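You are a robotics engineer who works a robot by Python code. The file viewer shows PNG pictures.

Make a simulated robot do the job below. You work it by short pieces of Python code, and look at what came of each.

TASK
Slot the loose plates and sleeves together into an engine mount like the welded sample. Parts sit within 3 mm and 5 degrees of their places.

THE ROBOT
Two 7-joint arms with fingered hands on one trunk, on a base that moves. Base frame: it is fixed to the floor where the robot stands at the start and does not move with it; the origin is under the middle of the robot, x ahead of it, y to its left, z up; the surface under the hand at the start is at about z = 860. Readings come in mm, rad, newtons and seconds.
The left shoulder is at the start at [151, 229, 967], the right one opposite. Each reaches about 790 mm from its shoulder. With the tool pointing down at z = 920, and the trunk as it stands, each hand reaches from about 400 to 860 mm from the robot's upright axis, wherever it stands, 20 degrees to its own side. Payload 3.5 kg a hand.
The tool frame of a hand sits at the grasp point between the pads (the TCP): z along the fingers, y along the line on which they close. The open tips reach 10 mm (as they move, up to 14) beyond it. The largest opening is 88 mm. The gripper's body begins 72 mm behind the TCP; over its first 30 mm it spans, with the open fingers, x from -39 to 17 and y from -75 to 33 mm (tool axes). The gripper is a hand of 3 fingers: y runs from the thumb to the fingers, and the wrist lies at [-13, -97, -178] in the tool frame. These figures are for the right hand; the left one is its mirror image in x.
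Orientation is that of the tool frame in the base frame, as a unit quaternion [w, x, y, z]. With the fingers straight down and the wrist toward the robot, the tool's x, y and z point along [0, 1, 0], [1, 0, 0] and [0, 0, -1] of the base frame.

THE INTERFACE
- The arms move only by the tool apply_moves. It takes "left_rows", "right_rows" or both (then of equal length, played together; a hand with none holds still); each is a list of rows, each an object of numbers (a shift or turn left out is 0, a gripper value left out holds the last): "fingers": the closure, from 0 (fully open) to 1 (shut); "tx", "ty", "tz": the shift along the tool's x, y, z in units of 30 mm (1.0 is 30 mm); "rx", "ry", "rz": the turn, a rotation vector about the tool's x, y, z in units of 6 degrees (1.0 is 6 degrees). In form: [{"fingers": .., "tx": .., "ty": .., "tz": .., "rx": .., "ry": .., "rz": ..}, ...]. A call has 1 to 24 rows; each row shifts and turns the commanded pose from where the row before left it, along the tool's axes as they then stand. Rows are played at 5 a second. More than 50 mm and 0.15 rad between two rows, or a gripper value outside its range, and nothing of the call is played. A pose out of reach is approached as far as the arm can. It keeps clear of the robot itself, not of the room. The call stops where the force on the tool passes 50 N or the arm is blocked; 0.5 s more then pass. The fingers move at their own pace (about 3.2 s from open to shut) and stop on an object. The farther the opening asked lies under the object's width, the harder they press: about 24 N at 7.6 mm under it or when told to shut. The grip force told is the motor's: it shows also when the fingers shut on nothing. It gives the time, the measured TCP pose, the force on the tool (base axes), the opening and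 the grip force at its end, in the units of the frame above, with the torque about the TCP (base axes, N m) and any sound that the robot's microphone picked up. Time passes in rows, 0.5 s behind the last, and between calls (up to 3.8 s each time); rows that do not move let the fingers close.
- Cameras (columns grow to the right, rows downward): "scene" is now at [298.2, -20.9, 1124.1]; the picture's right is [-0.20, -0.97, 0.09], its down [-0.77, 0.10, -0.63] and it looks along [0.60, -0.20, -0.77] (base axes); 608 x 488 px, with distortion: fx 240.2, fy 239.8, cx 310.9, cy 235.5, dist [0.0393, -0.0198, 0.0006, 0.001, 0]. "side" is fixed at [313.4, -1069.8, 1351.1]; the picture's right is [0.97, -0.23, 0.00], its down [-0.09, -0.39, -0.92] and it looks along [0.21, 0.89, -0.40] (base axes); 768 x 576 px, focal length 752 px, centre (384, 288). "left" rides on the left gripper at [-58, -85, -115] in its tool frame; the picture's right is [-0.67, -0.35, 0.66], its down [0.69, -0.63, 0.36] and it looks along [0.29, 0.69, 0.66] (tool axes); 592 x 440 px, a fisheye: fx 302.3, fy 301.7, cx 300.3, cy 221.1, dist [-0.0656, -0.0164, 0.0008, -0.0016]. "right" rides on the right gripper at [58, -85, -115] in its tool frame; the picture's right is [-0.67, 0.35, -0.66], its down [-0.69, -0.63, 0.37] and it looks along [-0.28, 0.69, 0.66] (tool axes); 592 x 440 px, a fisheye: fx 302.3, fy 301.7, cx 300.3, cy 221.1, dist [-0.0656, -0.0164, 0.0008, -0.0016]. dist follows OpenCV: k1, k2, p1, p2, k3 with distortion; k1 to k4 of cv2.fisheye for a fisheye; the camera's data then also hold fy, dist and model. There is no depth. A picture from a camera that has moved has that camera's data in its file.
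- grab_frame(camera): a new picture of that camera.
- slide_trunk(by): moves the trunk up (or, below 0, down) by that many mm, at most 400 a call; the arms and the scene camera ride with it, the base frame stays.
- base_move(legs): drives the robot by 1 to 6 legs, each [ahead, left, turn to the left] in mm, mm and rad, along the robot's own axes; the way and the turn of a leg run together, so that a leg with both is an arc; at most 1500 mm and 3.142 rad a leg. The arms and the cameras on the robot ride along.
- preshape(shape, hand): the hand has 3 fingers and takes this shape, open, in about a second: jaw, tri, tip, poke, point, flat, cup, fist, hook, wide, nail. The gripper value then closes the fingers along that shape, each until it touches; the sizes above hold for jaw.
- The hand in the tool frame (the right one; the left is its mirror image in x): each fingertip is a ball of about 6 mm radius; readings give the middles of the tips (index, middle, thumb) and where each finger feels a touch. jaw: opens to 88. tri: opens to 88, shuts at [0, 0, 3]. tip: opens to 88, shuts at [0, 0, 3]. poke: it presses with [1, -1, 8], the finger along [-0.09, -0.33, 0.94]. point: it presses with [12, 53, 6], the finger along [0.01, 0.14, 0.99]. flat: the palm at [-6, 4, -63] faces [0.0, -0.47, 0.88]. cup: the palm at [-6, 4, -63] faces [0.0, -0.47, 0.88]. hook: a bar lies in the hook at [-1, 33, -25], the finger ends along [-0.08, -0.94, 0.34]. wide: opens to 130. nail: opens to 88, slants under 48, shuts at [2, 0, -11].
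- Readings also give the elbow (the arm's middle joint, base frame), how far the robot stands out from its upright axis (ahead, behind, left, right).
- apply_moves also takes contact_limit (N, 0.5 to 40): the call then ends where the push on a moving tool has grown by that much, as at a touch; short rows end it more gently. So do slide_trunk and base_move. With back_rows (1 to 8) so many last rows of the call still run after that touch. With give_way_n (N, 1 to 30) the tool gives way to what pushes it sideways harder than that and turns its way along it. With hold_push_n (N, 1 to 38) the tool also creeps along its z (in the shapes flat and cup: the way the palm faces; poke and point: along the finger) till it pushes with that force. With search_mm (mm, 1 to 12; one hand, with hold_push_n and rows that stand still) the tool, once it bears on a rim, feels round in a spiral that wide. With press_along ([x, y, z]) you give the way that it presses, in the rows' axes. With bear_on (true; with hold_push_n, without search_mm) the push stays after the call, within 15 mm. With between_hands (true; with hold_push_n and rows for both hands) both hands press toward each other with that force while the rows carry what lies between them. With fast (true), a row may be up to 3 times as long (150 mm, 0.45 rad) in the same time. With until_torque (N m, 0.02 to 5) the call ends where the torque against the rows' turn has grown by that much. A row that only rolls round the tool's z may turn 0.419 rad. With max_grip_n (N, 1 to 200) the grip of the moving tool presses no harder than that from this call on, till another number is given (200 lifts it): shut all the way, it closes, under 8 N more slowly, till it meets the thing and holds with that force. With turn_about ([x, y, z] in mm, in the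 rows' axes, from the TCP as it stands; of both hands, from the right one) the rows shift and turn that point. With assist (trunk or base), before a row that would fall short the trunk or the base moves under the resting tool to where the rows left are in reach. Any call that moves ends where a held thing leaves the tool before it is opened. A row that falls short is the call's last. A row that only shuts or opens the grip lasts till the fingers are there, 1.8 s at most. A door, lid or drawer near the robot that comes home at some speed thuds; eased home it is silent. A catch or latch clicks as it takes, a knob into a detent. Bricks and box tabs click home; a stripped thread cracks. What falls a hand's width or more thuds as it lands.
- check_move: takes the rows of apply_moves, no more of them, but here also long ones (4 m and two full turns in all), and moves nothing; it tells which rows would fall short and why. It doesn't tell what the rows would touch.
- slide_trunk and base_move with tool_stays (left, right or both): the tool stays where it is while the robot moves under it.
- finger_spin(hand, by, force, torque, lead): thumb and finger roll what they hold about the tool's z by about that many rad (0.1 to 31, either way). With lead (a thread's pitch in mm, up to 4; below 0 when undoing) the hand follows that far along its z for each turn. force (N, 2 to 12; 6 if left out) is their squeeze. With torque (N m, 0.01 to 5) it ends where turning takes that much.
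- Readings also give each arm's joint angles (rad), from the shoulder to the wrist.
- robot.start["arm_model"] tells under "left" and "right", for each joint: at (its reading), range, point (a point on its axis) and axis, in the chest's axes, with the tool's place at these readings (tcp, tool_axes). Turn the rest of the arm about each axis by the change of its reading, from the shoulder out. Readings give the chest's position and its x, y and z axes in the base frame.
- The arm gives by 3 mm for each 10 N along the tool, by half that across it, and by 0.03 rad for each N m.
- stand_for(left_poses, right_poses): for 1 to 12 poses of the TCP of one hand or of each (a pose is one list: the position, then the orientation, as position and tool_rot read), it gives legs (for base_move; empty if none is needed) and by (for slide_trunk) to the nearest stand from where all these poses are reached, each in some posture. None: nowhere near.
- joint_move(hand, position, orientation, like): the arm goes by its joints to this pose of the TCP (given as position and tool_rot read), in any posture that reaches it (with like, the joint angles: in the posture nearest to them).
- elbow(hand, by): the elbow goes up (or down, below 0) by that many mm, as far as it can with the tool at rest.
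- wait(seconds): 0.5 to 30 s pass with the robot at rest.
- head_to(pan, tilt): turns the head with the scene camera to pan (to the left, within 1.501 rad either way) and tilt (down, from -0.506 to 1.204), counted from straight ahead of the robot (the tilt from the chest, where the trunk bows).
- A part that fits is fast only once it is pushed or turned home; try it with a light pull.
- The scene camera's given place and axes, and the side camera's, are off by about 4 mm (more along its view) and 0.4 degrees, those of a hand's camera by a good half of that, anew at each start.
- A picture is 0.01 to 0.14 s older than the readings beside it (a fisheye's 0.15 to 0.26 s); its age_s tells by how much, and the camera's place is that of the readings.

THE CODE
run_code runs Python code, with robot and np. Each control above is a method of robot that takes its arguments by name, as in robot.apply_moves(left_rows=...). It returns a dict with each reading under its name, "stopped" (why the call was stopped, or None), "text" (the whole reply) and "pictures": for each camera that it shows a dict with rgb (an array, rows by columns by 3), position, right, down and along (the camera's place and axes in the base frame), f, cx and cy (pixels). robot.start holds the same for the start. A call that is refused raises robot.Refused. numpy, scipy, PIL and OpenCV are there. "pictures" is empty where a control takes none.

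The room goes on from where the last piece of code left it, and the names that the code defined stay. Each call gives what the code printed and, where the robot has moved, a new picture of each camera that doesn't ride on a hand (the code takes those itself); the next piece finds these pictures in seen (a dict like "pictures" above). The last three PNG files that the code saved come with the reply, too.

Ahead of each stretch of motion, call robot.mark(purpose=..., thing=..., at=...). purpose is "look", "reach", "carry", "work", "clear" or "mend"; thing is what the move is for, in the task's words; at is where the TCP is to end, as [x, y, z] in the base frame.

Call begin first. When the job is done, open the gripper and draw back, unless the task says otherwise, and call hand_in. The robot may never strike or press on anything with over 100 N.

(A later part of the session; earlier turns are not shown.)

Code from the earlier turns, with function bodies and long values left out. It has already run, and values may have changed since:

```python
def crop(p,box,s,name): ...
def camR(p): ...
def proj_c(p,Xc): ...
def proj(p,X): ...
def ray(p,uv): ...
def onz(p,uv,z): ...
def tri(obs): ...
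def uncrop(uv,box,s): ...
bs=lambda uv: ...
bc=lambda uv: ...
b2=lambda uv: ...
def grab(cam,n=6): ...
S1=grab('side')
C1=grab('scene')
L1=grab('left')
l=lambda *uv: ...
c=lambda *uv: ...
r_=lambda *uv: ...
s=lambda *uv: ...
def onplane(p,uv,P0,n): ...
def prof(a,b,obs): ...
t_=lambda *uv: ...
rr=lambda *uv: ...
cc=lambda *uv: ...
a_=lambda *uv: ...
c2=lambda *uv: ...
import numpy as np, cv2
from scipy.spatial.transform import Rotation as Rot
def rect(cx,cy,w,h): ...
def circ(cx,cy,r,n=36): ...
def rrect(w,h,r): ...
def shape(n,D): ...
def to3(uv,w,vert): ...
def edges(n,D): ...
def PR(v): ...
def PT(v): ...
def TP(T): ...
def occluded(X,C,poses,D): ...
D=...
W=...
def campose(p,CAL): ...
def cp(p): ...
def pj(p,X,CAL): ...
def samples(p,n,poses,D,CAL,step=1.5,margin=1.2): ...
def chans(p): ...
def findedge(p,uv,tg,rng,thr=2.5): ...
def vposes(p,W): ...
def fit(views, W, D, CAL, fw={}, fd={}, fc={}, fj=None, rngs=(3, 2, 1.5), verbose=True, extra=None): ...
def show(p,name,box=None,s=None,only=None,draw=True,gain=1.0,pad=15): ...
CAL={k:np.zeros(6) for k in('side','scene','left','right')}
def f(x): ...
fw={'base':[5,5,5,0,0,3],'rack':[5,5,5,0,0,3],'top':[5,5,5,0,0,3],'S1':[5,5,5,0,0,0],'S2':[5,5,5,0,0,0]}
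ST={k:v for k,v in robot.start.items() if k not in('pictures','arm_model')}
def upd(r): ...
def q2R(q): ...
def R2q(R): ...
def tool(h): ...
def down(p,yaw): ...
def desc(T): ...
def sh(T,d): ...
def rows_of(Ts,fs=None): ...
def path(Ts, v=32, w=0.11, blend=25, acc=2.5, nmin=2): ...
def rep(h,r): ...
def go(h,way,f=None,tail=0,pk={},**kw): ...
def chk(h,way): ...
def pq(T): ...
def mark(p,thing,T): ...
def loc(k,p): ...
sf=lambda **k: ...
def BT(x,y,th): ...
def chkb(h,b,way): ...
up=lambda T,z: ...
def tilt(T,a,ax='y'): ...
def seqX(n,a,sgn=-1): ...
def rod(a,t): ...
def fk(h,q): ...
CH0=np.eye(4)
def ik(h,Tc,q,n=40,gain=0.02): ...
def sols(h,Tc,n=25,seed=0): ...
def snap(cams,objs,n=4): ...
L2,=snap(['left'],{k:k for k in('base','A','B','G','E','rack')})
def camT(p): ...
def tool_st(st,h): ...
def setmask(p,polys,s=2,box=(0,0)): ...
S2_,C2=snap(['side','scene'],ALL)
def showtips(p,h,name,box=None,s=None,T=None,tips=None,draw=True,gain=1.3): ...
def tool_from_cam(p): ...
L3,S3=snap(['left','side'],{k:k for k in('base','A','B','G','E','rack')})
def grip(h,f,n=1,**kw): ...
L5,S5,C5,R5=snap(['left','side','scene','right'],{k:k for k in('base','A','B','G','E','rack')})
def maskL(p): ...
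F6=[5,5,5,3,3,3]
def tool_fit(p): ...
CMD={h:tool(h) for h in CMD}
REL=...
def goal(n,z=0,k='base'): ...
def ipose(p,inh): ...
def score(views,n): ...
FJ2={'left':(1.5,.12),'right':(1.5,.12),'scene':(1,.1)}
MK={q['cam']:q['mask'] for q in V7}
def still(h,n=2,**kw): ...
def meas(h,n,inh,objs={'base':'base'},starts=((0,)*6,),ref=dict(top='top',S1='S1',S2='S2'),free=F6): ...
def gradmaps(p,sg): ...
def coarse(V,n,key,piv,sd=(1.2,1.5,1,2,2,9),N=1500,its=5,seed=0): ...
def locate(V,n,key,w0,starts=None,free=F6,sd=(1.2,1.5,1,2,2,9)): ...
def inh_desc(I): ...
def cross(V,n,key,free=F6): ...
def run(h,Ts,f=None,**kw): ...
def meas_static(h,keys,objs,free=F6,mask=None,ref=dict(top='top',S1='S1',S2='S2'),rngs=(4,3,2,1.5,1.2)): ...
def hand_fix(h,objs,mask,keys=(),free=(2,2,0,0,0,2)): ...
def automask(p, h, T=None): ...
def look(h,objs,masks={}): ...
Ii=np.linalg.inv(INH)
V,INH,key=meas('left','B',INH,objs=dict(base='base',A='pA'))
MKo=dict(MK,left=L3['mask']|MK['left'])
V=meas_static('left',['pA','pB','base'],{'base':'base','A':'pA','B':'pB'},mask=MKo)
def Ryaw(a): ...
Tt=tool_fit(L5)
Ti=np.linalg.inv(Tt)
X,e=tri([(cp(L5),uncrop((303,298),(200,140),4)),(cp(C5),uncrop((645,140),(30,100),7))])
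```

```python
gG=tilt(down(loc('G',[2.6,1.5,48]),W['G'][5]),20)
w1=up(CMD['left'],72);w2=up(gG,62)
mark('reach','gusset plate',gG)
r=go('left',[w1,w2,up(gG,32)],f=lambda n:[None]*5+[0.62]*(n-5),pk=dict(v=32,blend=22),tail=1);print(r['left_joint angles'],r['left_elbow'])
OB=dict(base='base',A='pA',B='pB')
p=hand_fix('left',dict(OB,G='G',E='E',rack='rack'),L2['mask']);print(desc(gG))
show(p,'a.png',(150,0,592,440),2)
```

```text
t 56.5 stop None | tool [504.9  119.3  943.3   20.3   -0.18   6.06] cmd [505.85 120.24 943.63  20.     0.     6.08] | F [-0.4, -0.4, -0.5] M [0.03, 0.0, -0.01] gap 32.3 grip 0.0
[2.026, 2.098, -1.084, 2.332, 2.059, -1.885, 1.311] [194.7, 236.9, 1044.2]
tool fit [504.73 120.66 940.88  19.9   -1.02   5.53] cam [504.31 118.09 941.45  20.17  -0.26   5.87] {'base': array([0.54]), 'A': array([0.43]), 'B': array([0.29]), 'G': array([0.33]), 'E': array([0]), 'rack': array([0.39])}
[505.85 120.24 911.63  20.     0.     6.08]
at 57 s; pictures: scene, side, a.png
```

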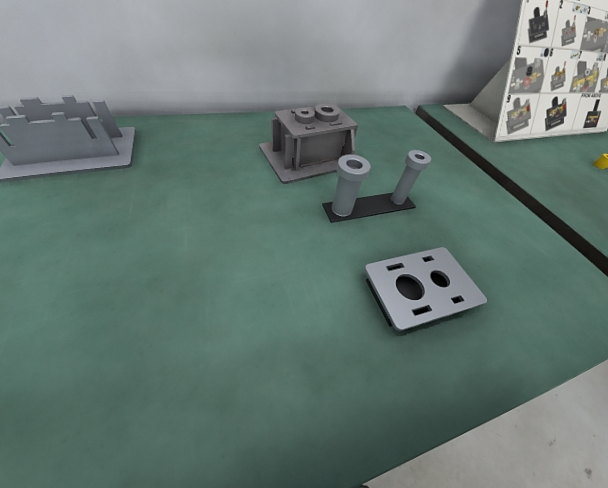

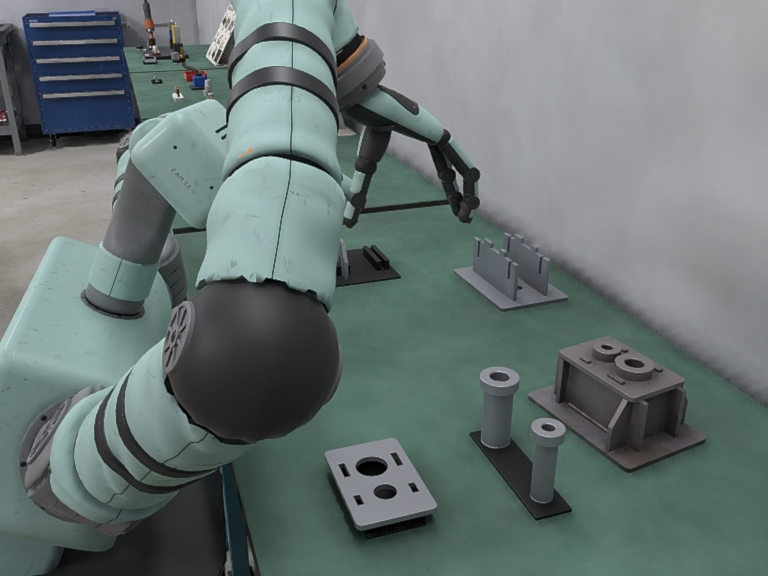

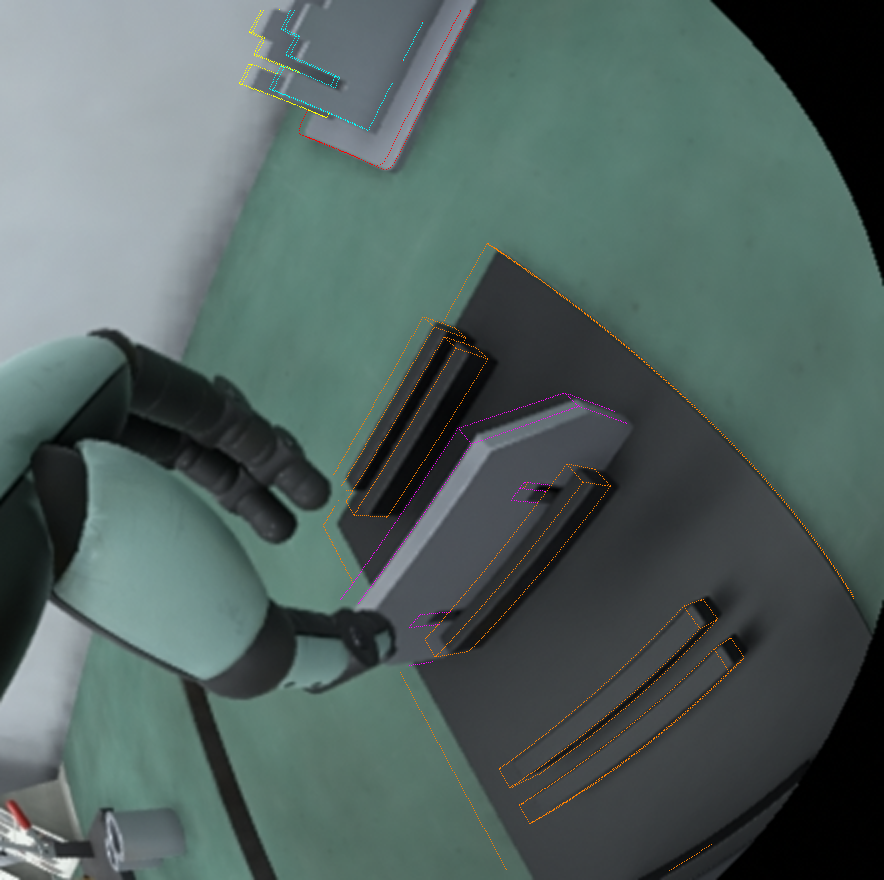

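```python
T=tool('left');T[:3,3]=[505,119.3,942.7];CMD['left']=T
r=go('left',[up(gG,15),gG],f=0.74,pk=dict(v=14),tail=2);print(r['left_joint angles'])
p=hand_fix('left',dict(OB,G='G',E='E',rack='rack'),L3['mask']|MK['left']);print(desc(gG))
e=tool_fit(p)[:3,3]-gG[:3,3];print(e)
show(p,'a.png',(150,0,592,440),2)
```

```text
t 58.0 stop None | tool [506.1  119.7  910.6   20.21  -0.24   5.97] cmd [505.85 120.24 911.63  20.     0.     6.08] | F [0.1, 0.5, -0.2] M [0.01, -0.02, -0.03] gap 23.8 grip 0.1
[1.97, 2.128, -1.148, 2.391, 1.927, -1.754, 1.304]
tool fit [505.95 119.97 910.87  20.15  -0.33   5.81] cam [505.7  121.56 909.83  20.12  -0.24   5.91] {'base': array([0.86]), 'A': array([0.76]), 'B': array([0.59]), 'G': array([0.64]), 'E': array([0]), 'rack': array([0.74])}
[505.85 120.24 911.63  20.     0.     6.08]
[ 0.1  -0.28 -0.76]
at 58 s; pictures: scene, side, a.png
```

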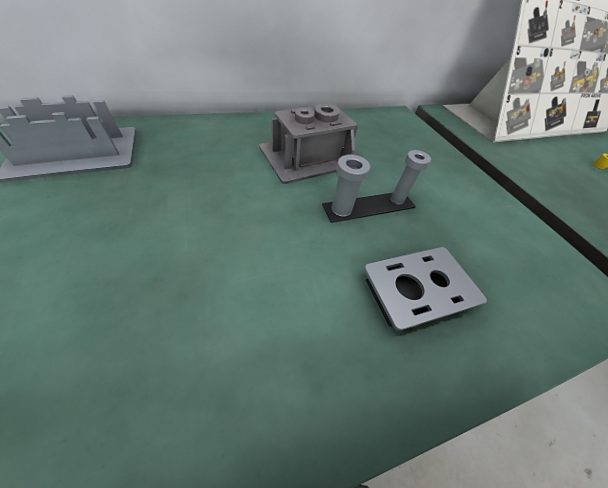

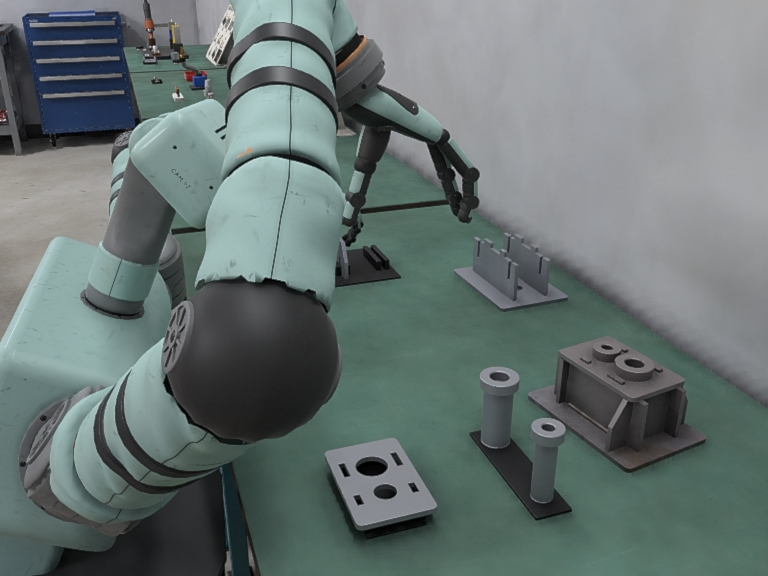

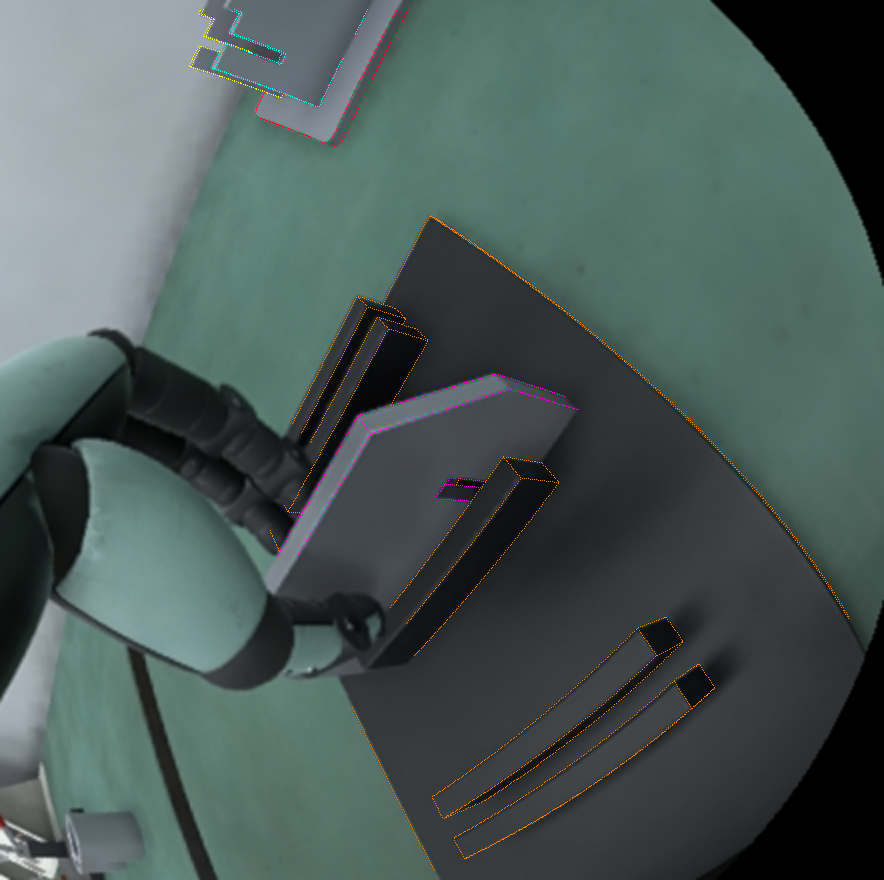

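```python
CMD['left']=tool_fit(p)
r=grip('left',1.0,2,max_grip_n=12);print(r['left_fingertips'],r.get('left_touch'),r.get('left_mean force'))
assert r.get('left_touch') and all(t is not None and len(t)==3 for t in r['left_touch']) and len(r['left_touch'])==3
INH=np.linalg.inv(CMD['left'])@PT(W['G'])
tG=sh(goal('G',76),PR(W['base'])@[0,4,0])@np.linalg.inv(INH)
mark('carry','gusset plate',goal('G')@np.linalg.inv(INH))
T0=CMD['left'];w1=up(T0,55)
w2=Ryaw(22)@tG;w2[:3,3]=tG[:3,3]+[-55,45,4]
Ts=[up(T0,z) for z in(3,9,18)];Ts+=path([Ts[-1],w1,w2,tG],v=28,w=0.115,blend=20,acc=2.5)[1:];print(len(Ts));print(np.array([desc(T)[[0,1,2,5]] for T in Ts]).round().tolist())
assert len(Ts)<=23
Ts+=[Ts[-1]]*min(3,24-len(Ts))
t=robot.check_move(left_rows=rows_of([CMD['left']]+Ts))['text'];print(t);assert t.startswith('every')
r=run('left',Ts);print(r['left_joint angles'],r['left_elbow'])
V,INH,key=meas('left','G',INH,objs=OB);print('   INH',inh_desc(INH));cross(V,'G',key)
on=['base','A','B','G'];print(show(V[0],'a.png',only=on),show(V[1],'b.png',only=on),show(V[2],'c.png',only=on))
```

```text
t 59.9 stop None | tool [506.1  120.   910.2   20.21  -0.24   5.97] cmd [505.95 119.97 910.87  20.15  -0.33   5.81] | F [0.0, 0.7, 0.0] M [0.0, 0.01, -0.03] gap 3.0 grip 12.2
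[[-5.3, 4.6, 3.0], [9.9, 6.4, 2.8], [-0.1, -8.1, 2.1]] [[-5.0, 1.7, 2.7], [9.6, 1.4, 3.1], [-0.5, -4.1, 2.1]] [0.38, 0.05, 0.31]
20
[[506.0, 120.0, 914.0, 6.0], [506.0, 120.0, 920.0, 6.0], [506.0, 120.0, 929.0, 6.0], [506.0, 120.0, 936.0, 6.0], [507.0, 120.0, 955.0, 6.0], [523.0, 116.0, 968.0, 0.0], [542.0, 112.0, 971.0, -6.0], [561.0, 108.0, 974.0, -13.0], [580.0, 105.0, 976.0, -19.0], [599.0, 101.0, 979.0, -25.0], [618.0, 97.0, 982.0, -32.0], [638.0, 93.0, 984.0, -38.0], [657.0, 89.0, 987.0, -45.0], [676.0, 85.0, 989.0, -51.0], [695.0, 80.0, 992.0, -57.0], [712.0, 72.0, 993.0, -64.0], [728.0, 59.0, 991.0, -70.0], [744.0, 46.0, 990.0, -76.0], [754.0, 37.0, 990.0, -80.0], [758.0, 34.0, 989.0, -82.0]]
every row is in reach
left fingertips at the last pose, as now bent (base frame): [[755.0, 30.0, 983.0], [770.0, 32.0, 988.0], [758.0, 44.0, 985.0]]
t 64.6 stop None | tool [759.4   36.5  987.    19.72  -0.46 -81.34] cmd [757.97  34.07 989.24  20.15  -0.34 -82.01] | F [-0.2, 0.8, -2.6] M [0.02, -0.04, 0.0] gap 3.9 grip 11.8
[[-4.1, 5.1, 3.2], [8.9, 5.4, 1.9], [-1.3, -8.1, 1.8]] [0.2, 0.33, -2.99] []
[2.086, 1.206, -1.077, 0.843, 2.632, -1.827, -0.728] [432.7, 128.9, 1039.4]
G26 [755.9   36.6  941.3    0.8   -0.59 -75.59] score [0.69 0.64 0.   0.82] tool fit [756.71  34.64 987.3   19.8   -0.28 -81.47]
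in-hand change [ 0.65  0.99  1.23  1.14 -0.68  5.61] | err [-4.14 -0.47 75.3   0.8  -0.59  6.14]
   INH [ -2.29 -16.06 -43.1  -18.87   1.7    5.64]
[0] [-3.8  -0.07 74.75  0.92 -0.46  6.23]
[1, 2, 3] [-4.62 -0.72 75.39  0.24 -0.4   6.6 ]
((248, 116, 525, 362), 4) ((438, 175, 582, 326), 6) ((0, 81, 146, 195), 8)
at 65 s; pictures: scene, side, a.png, b.png, c.png
```

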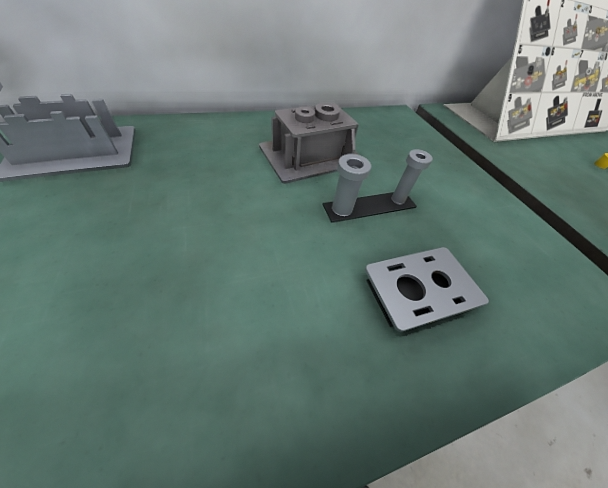

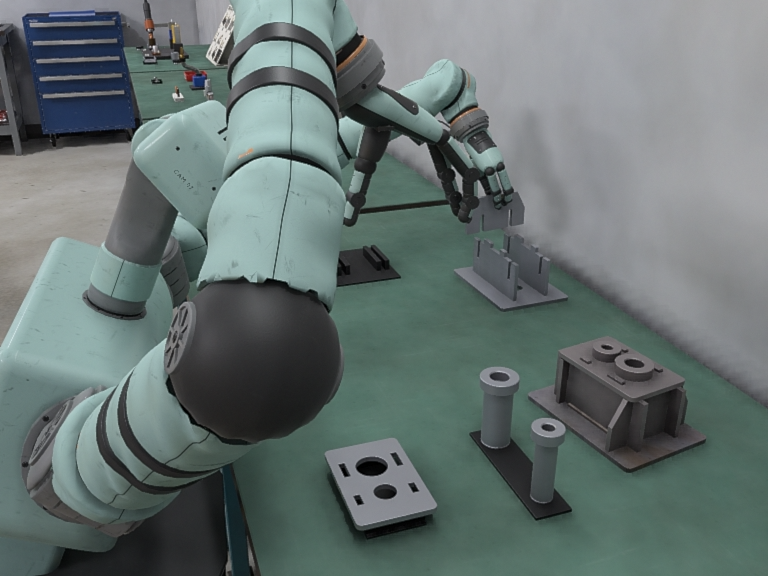

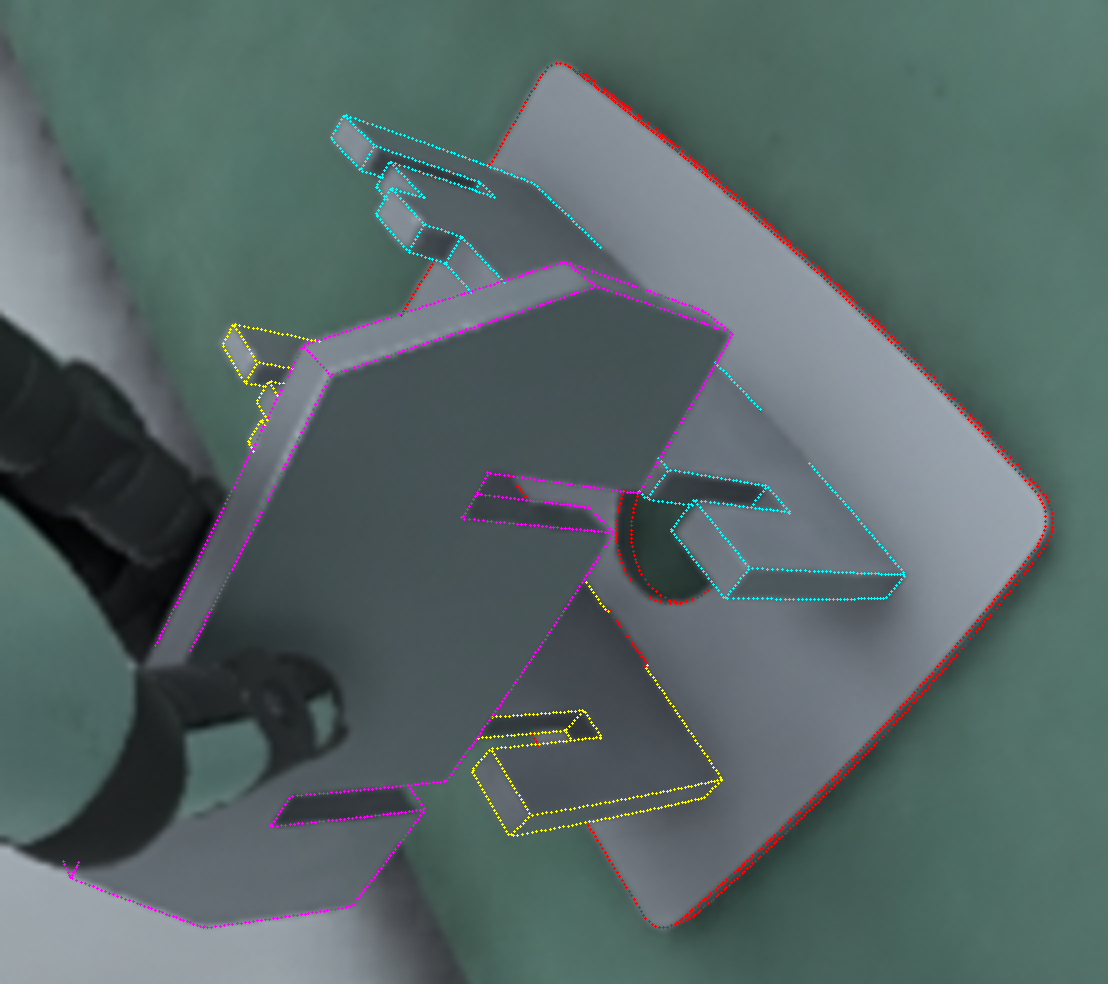

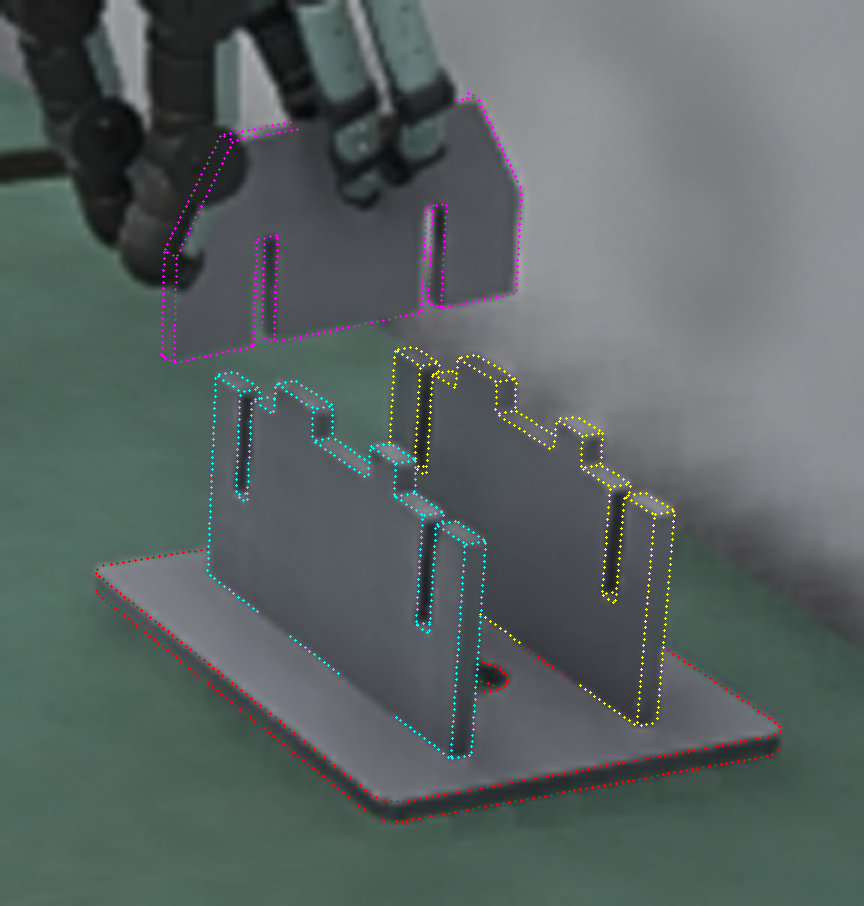

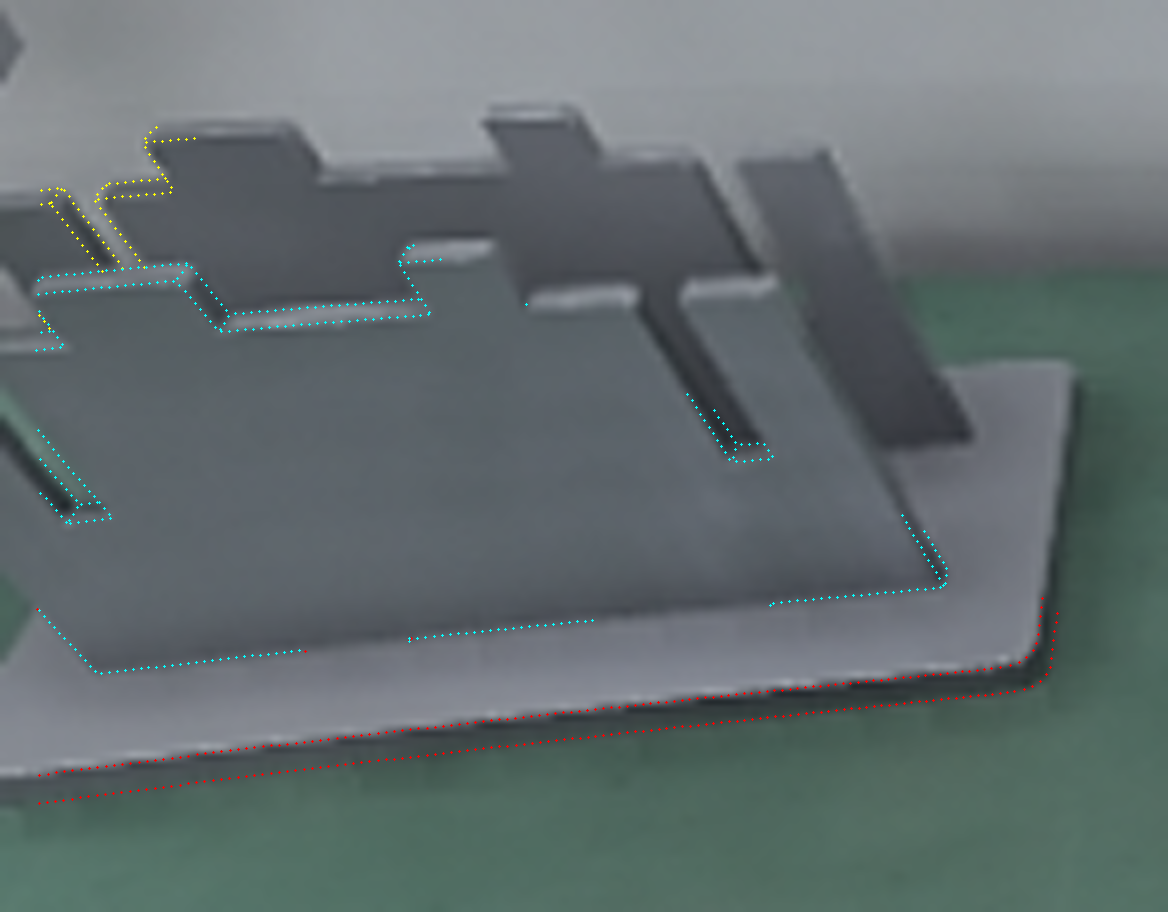

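```python
_am=automask
def automask(p,h,T=None):
    if p['cam']=='scene':
        q=dict(p);q['dist']=np.array([.015,0,0,0,0.]);return _am(q,h,T)
    return _am(p,h,T)
MK['sidex']=automask(V[1],'right');V[1]['mask']|=MK['sidex'];V[2]['mask']=automask(V[2],'left')
fit(V+[p,S1,C1,L1,L2,L3],W,D,CAL,{key:F6,'pA':F6,'pB':F6,'G':fw['G']},{k:.3 for k in('Gl','Gt','Gh','cnw','cnd','nw','cnc')},{},fj=FJ2,rngs=(1.5,1.2))
cross(V,'G',key);INH=np.linalg.inv(tool_fit(V[0]))@PT(W[key])
Bi=np.linalg.inv(PT(W['base']))
for k in('pA','pB'):
    print(k,[(Bi@np.r_[loc(k,[0,y,z]),1])[:3] for y in(D['ny'],-D['ny']) for z in(59.6,30)])
CMD['left']=tool_fit(V[0])
r=go('left',[goal('G',69)@np.linalg.inv(INH),goal('G',63.5)@np.linalg.inv(INH)],tail=3,pk=dict(v=6,w=0.05));print(r['left_joint angles'],r['left_elbow'])
V,INH,key=meas('left','G',INH,objs=OB);print('   INH',inh_desc(INH));cross(V,'G',key)
show(V[0],'a.png',only=on);show(V[1],'b.png',only=on)
```

```text
| left: base 499/0.36 A 220/0.21 B 336/0.18 G 496/0.21 | side: base 217/0.09 A 171/0.16 B 192/0.19 G 137/0.18 top 503/0.09 S1 211/0.15 S2 194/0.13 | scene: base 223/0.15 A 235/0.21 B 294/0.15 top 515/0.10 S1 175/0.16 S2 168/0.15 | right: base 136/0.08 A 114/0.19 B 133/0.13 G 18/0.10 top 505/0.07 S1 152/0.19 S2 148/0.18 | left: base 143/0.17 A 127/0.16 B 190/0.25 G 264/0.25 rack 1569/0.21 | side: base 393/0.11 A 155/0.16 B 145/0.16 G 106/0.14 E 104/0.15 rack 547/0.13 top 512/0.09 S1 214/0.15 S2 193/0.12 | scene: base 375/0.13 A 388/0.16 B 499/0.16 G 251/0.13 E 289/0.11 rack 1334/0.20 top 340/0.15 S1 169/0.14 S2 173/0.16 | left: base 407/0.12 A 252/0.14 B 259/0.13 G 168/0.21 E 123/0.05 rack 956/0.26 | left: base 601/0.12 A 356/0.13 G 298/0.11 rack 789/0.22 | left: base 599/0.13 A 437/0.17 G 358/0.14 rack 690/0.18
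G26 [756.04  37.13 941.18   0.75  -0.77 -75.55] +- [0.13 0.12 0.14 0.11 0.1  0.09]
pA [792.04 -12.55 866.24  -0.1   -0.22   7.83] +- [0.13 0.16 0.12 0.13 0.14 0.11]
pB [736.28 -20.5  866.24  -0.08  -0.22   8.3 ] +- [0.09 0.1  0.09 0.08 0.1  0.07]
G [503.57 118.43 863.82   0.    -0.16   6.06] +- [0.07 0.05 0.06 0.07 0.03]
Gl=113.71(0.09) Gt=79.79(0.10) Gh=30.12(0.11) cnw=6.61(0.12) cnd=30.46(0.10) nw=6.65(0.06) cnc=0.29(0.12)
[0] [-4.43 -0.03 74.85  0.82 -0.71  6.22]
[1, 2, 3] [-4.4  -0.61 75.53  0.21 -1.34  6.41]
pA [array([28.38, 50.22, 59.75]), array([28.5 , 50.17, 30.15]), array([ 27.62, -49.42,  59.93]), array([ 27.74, -49.47,  30.33])]
pB [array([-28.34,  50.36,  59.77]), array([-28.23,  50.31,  30.17]), array([-28.29, -49.29,  59.91]), array([-28.17, -49.33,  30.31])]
t 66.5 stop None | tool [760.9   31.5  975.6   18.78   0.32 -87.74] cmd [758.41  30.07 975.35  18.87   0.26 -87.67] | F [0.2, 0.1, -3.9] M [0.04, 0.02, 0.01] gap 2.7 grip 12.0
[2.012, 1.107, -0.859, 0.733, 2.587, -2.026, -0.733] [447.6, 111.8, 1025.0]
G27 [756.99  33.44 929.87  -0.52   0.19 -83.27] score [0.73 0.75 0.84 0.88] tool fit [758.36  30.7  975.74  18.71   0.39 -87.71]
in-hand change [-0.1   0.22 -0.03 -0.37  0.06 -1.5 ] | err [-0.85  0.15 63.87 -0.52  0.19 -1.54]
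   INH [ -2.48 -15.92 -43.06 -19.21   1.24   4.27]
[0] [-0.59  0.4  63.49 -0.39  0.24 -1.47]
[1, 2, 3] [-1.13 -0.46 64.   -1.16  1.02 -1.88]
at 67 s; pictures: scene, side, a.png, b.png
```

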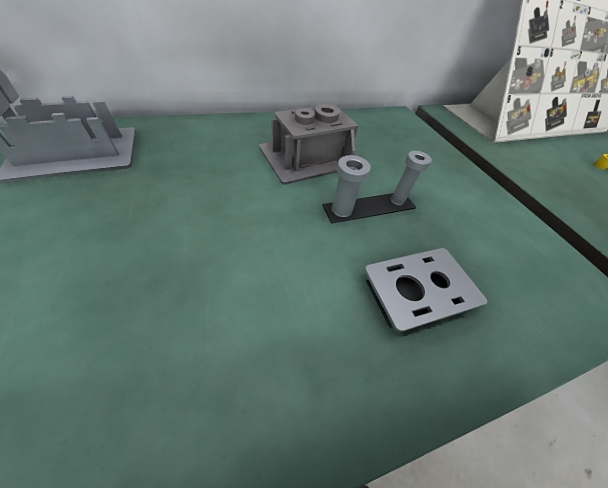

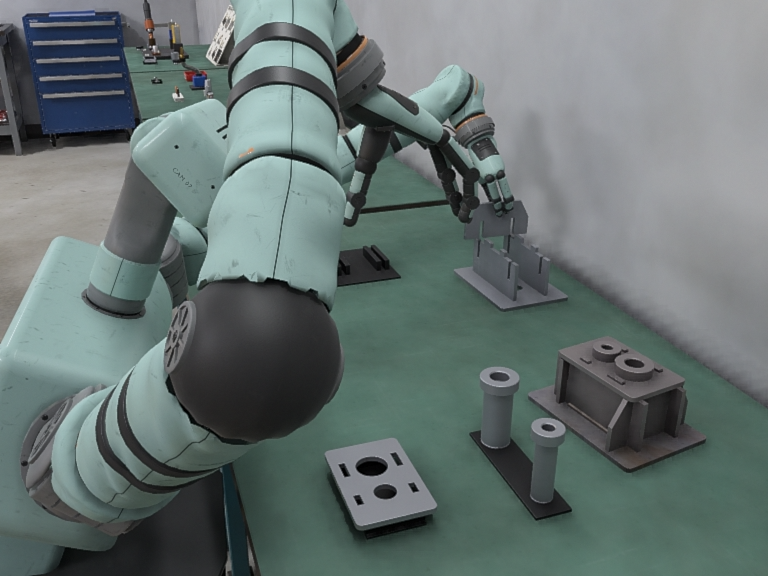

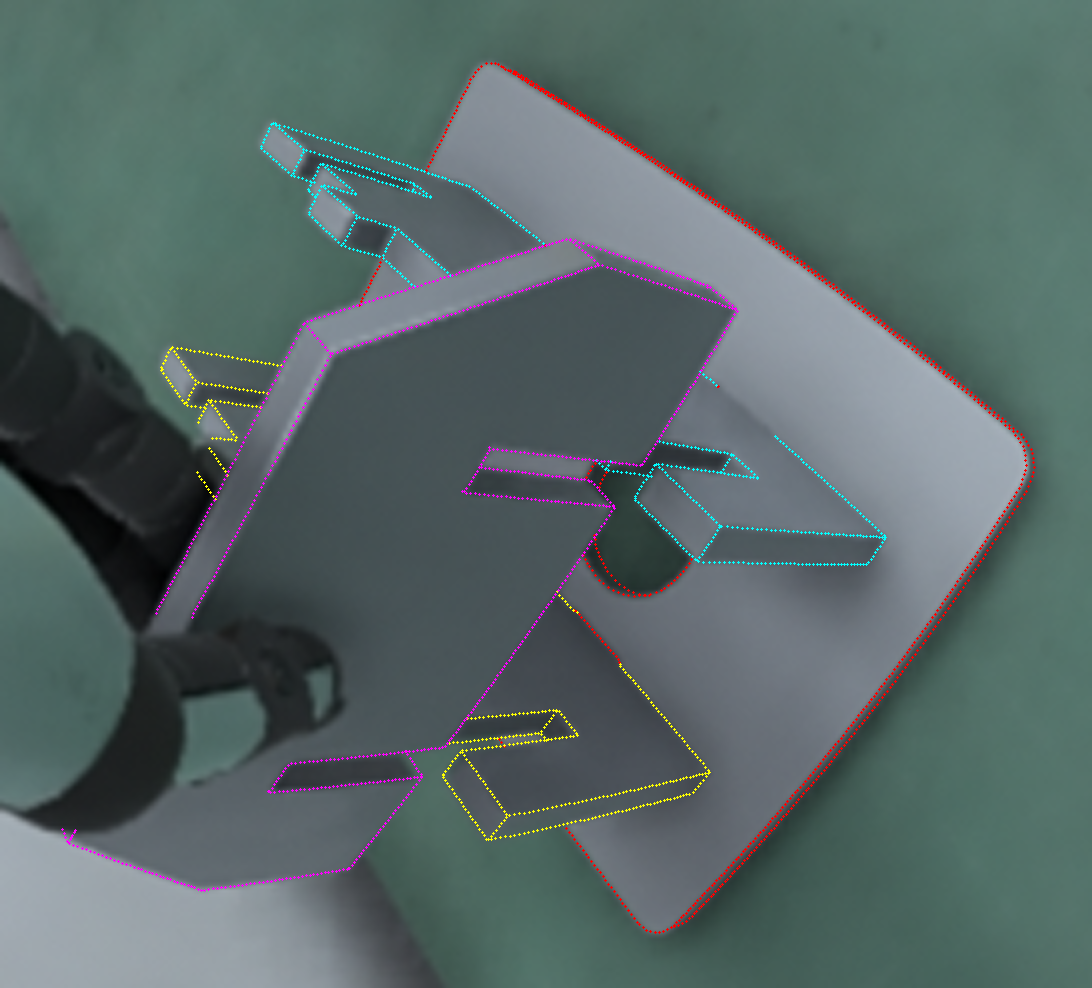

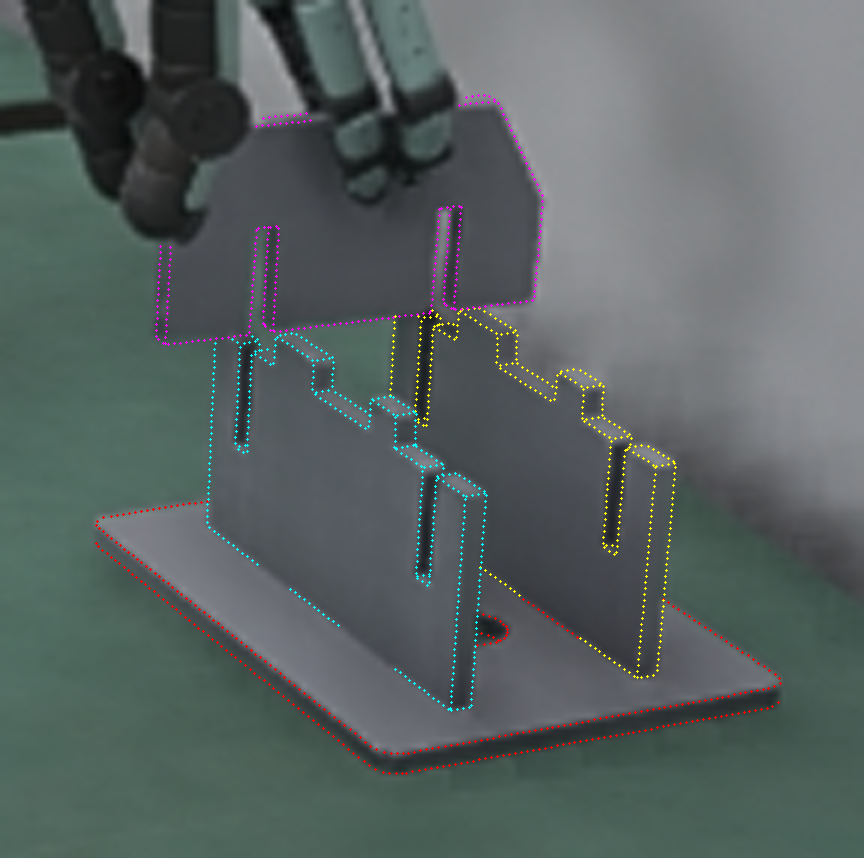

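```python
REL['G'][1]=50.25
CMD['left']=tool_fit(V[0]);Ii=np.linalg.inv(INH)
mark('work','gusset plate',goal('G')@Ii)
r=run('left',[goal('G',z)@Ii for z in(63,62,60.7,59.2,57,54,50,46,43,43)],contact_limit=3.5);print(r['left_elbow'])
V,INH,key=meas('left','G',INH,objs=OB);print('   INH',inh_desc(INH));cross(V,'G',key);print(score(V,'A'),score(V,'B'))
show(V[0],'a.png',only=on);show(V[1],'b.png',only=on)
```

```text
t 68.7 stop None | tool [760.9   31.1  955.3   19.36   0.19 -86.36] cmd [757.93  30.22 954.89  19.25   0.23 -86.17] | F [-1.2, 0.4, -3.2] M [-0.03, 0.01, -0.04] gap 3.1 grip 12.1
[[-4.1, 5.1, 3.2], [9.4, 5.9, 2.6], [-0.4, -8.3, 2.6]] None []
[444.0, 127.0, 1009.5]
G28 [756.31  32.41 910.92  -1.21   1.02 -82.  ] score [0.76 0.58 0.65 0.72] tool fit [758.06  29.47 957.01  19.39   0.26 -86.39]
in-hand change [-0.42 -0.82 -0.19 -1.36  1.   -0.05] | err [ 0.32 -0.67 44.92 -1.21  1.02 -0.27]
   INH [ -2.84 -16.78 -42.97 -20.57   2.17   3.89]
[0] [ 0.33 -0.65 44.96 -1.14  0.99 -0.25]
[1, 2, 3] [-0.92 -0.99 44.12 -2.56  2.28 -1.29]
[0.71 0.75 0.59 0.64] [0.71 0.81 0.75 0.75]
at 69 s; pictures: scene, side, a.png, b.png
```

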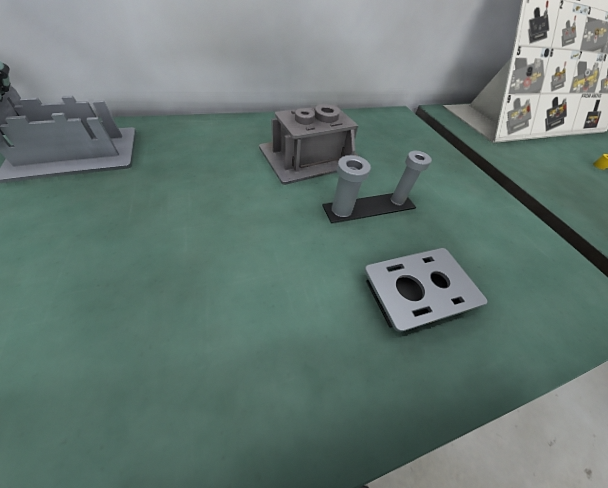

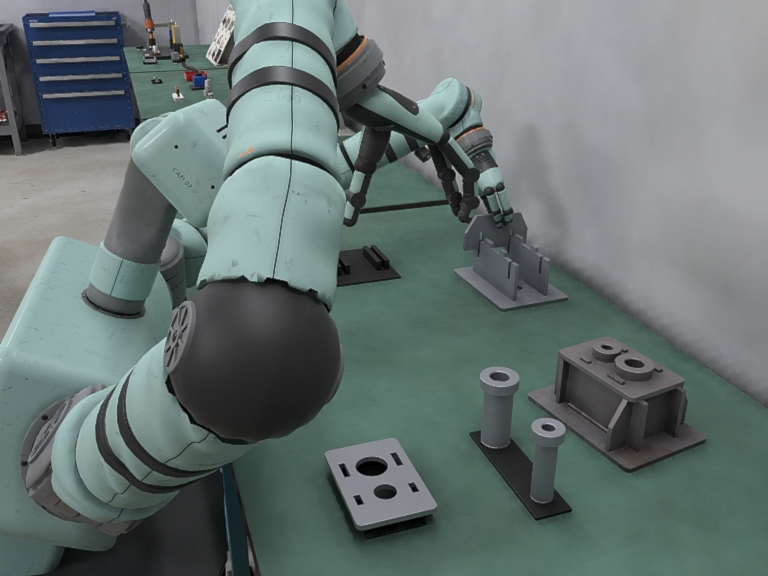

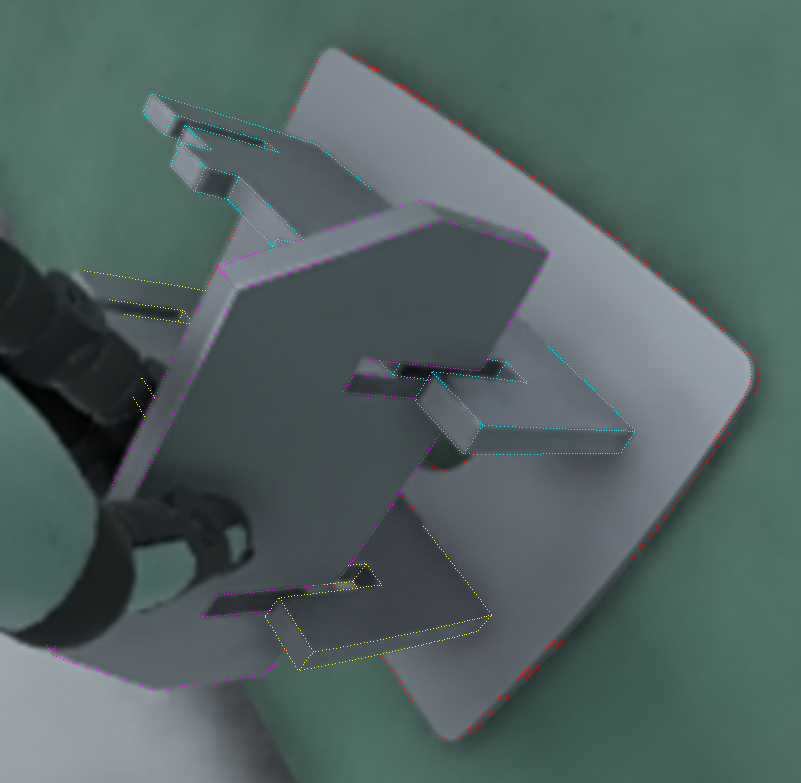

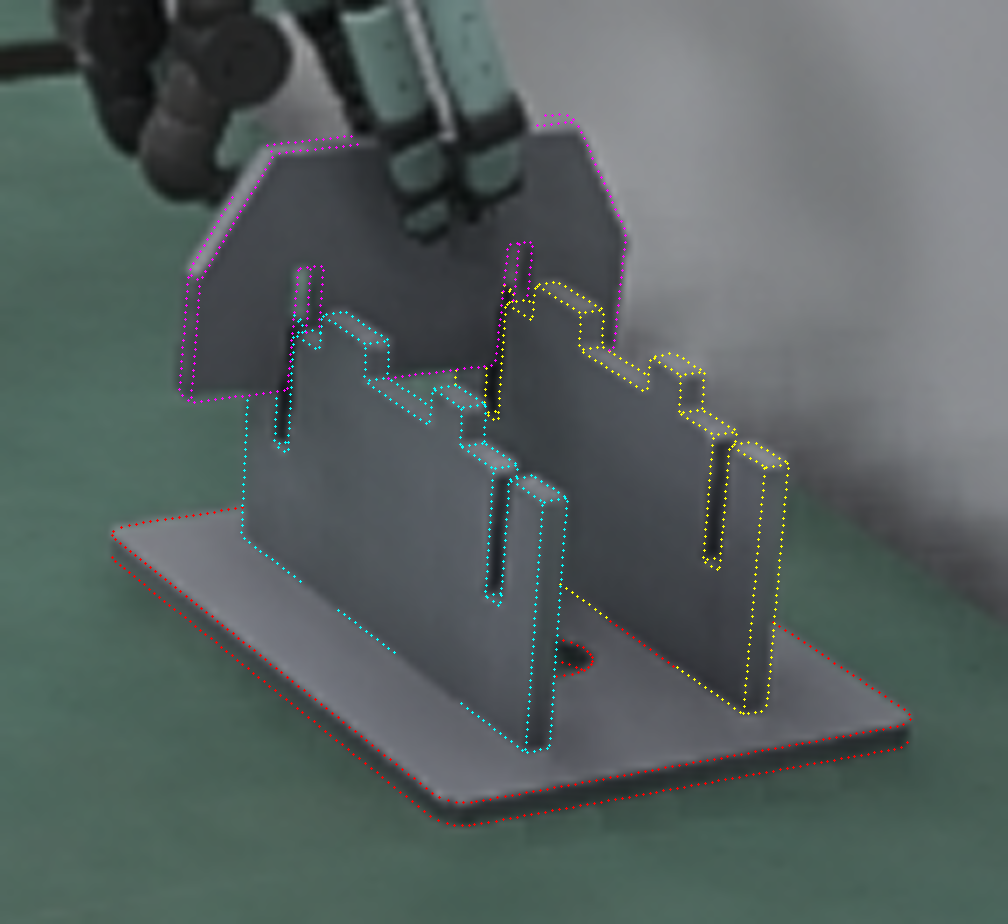

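```python
def chest():
    T=np.eye(4);T[:3,:3]=np.array(ST['chest axes']).T;T[:3,3]=ST['chest position'];return T
q0=np.array(ST['left_joint angles']);print(q0)
Epts=np.array([loc('E',[0,y,60]) for y in np.linspace(-41,41,15)])
def armpts(h,q): return fk(h,q)[2]@chest()[:3,:3].T+chest()[:3,3]
def clear(q):
    P=armpts('left',q);S=np.vstack([np.linspace(P[i],P[i+1],25) for i in range(1,5)]);return np.linalg.norm(S[:,None]-Epts[None],axis=2).min()
print(armpts('left',q0).round(),clear(q0))
print('at B placing',clear(np.array([1.97,1.23,-1.124,1.538,1.784,-1.827,1.574])))
Tn=chest()@fk('left',q0)[0];Ci=np.linalg.inv(chest())
q=q0.copy()
for i in range(9):
    q2=ik('left',Ci@up(Tn,-44),q,gain=0)[0]
    print(q,armpts('left',q)[3].round(),round(clear(q)),'->',q2,armpts('left',q2)[3].round(),round(clear(q2)))
    n_=np.linalg.svd(fk('left',q)[1])[2][-1];n_*=-np.sign(n_[2]);q=ik('left',Ci@Tn,q+.15*n_,gain=0)[0]
im=V[1]['rgb'].copy();Pr=armpts('right',np.array(ST['right_joint angles']))
for X in np.vstack([np.linspace(Pr[i],Pr[i+1],4) for i in range(1,4)]):
    u=pj(V[1],X,CAL)[0];cv2.circle(im,(int(u[0]),int(u[1])),int(45*752/((X-V[1]['position'])@V[1]['along'])),(255,0,0),1)
crop(im,(0,100,450,576),2,'a.png')
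```

```text
[ 1.93  1.15 -0.84  0.85  2.54 -1.92 -0.74]
[[ 175. -108.  935.]
 [ 203.  -49.  951.]
 [ 270.   10.  964.]
 [ 442.  127. 1009.]
 [ 530.  144. 1045.]
 [ 702.  123. 1132.]
 [ 719.   91. 1091.]] 64.22844673279556
at B placing 71.80006691427357
[ 1.93  1.15 -0.84  0.85  2.54 -1.92 -0.74] [ 442.  127. 1009.] 64 -> [ 1.8   1.18 -0.81  0.97  2.5  -1.79 -0.8 ] [435. 142. 984.] 48
[ 1.97  1.17 -0.95  0.86  2.6  -1.87 -0.78] [ 439.  129. 1017.] 70 -> [ 1.85  1.21 -0.93  0.97  2.55 -1.74 -0.84] [432. 145. 993.] 55
[ 2.01  1.19 -1.06  0.86  2.65 -1.82 -0.82] [ 435.  130. 1025.] 76 -> [ 1.9   1.23 -1.05  0.97  2.61 -1.69 -0.88] [ 428.  146. 1003.] 63
[ 2.06  1.21 -1.18  0.86  2.71 -1.78 -0.86] [ 432.  131. 1033.] 82 -> [ 1.95  1.25 -1.17  0.98  2.66 -1.64 -0.93] [ 426.  146. 1012.] 70
[ 2.11  1.22 -1.29  0.86  2.77 -1.74 -0.9 ] [ 430.  131. 1041.] 88 -> [ 2.01  1.26 -1.29  0.98  2.72 -1.6  -0.97] [ 423.  146. 1022.] 77
[ 2.16  1.23 -1.41  0.86  2.83 -1.7  -0.94] [ 427.  130. 1049.] 94 -> [ 2.07  1.27 -1.41  0.98  2.78 -1.56 -1.01] [ 421.  145. 1031.] 84
[ 2.19  1.23 -1.47  0.86  2.86 -1.68 -0.96] [ 426.  129. 1053.] 97 -> [ 2.1   1.27 -1.47  0.98  2.81 -1.54 -1.03] [ 420.  144. 1036.] 87
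[ 2.19  1.23 -1.47  0.86  2.86 -1.68 -0.96] [ 426.  129. 1053.] 97 -> [ 2.1   1.27 -1.47  0.98  2.81 -1.54 -1.03] [ 420.  144. 1036.] 87
[ 2.19  1.23 -1.47  0.86  2.86 -1.68 -0.96] [ 426.  129. 1053.] 97 -> [ 2.1   1.27 -1.47  0.98  2.81 -1.54 -1.03] [ 420.  144. 1036.] 87
at 69 s; pictures: a.png
```

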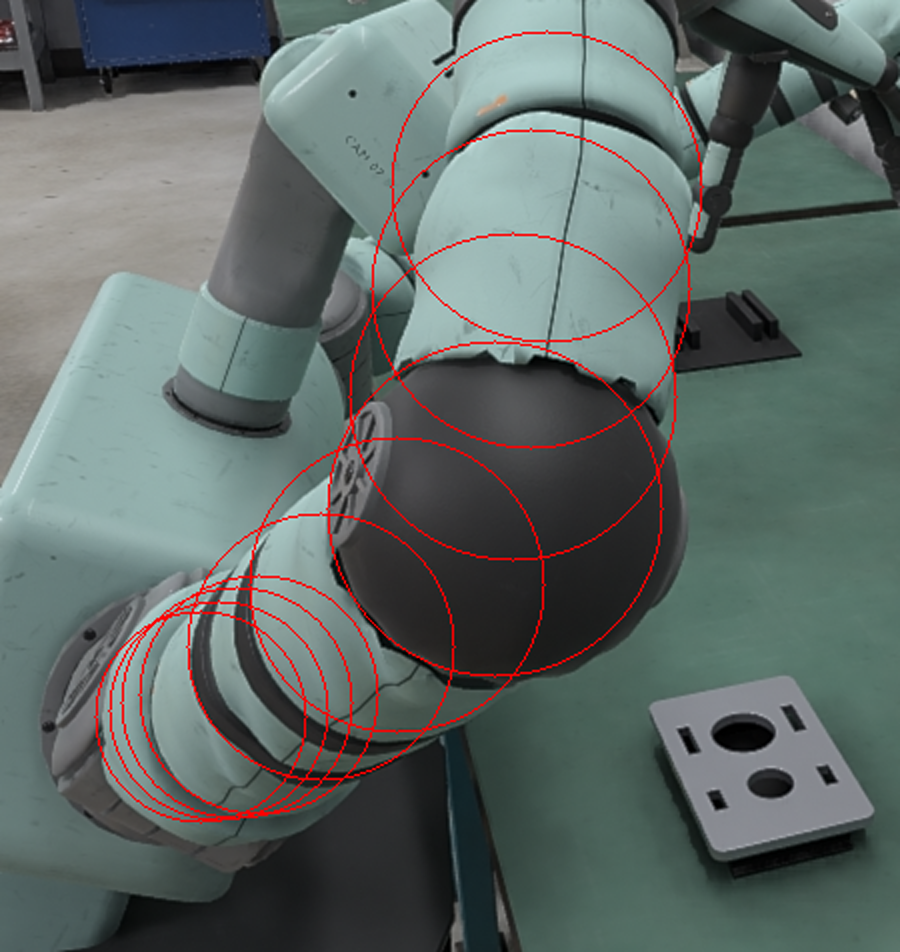

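```python
r=upd(robot.elbow(hand='left',by=26));rep('left',r);print(r['left_joint angles'],r['left_elbow'],clear(np.array(r['left_joint angles'])))
V,INH,key=meas('left','G',INH,objs=OB);print('   INH',inh_desc(INH));cross(V,'G',key);print(score(V,'A'),score(V,'B'))
show(V[0],'a.png',only=on);show(V[1],'b.png',only=on)
```

```text
t 69.8 stop None | tool [761.    30.9  954.9   19.36   0.19 -86.36] cmd [757.93  30.22 954.89  19.25   0.23 -86.17] | F [-0.3, 0.2, -3.3] M [-0.01, 0.0, -0.02] gap 3.1 grip 11.8
[2.014, 1.194, -1.089, 0.857, 2.663, -1.803, -0.836] [433.5, 128.4, 1027.5] 80.3056745273428
G29 [756.47  33.5  910.33  -1.32   1.79 -83.82] score [0.73 0.63 0.72 0.68] tool fit [758.29  29.99 956.53  19.49   0.26 -86.32]
in-hand change [-0.58 -0.05 -0.12 -0.18  0.82 -1.88] | err [-0.73 -0.34 44.33 -1.32  1.79 -2.09]
   INH [ -3.41 -16.91 -43.04 -20.82   2.28   1.84]
[0] [-0.96 -0.56 44.78 -1.41  1.75 -2.17]
[1, 2, 3] [-1.1  -0.39 43.83 -0.97  2.76 -2.06]
[0.58 0.79 0.57 0.6 ] [0.7  0.77 0.72 0.76]
at 70 s; pictures: scene, side, a.png, b.png
```

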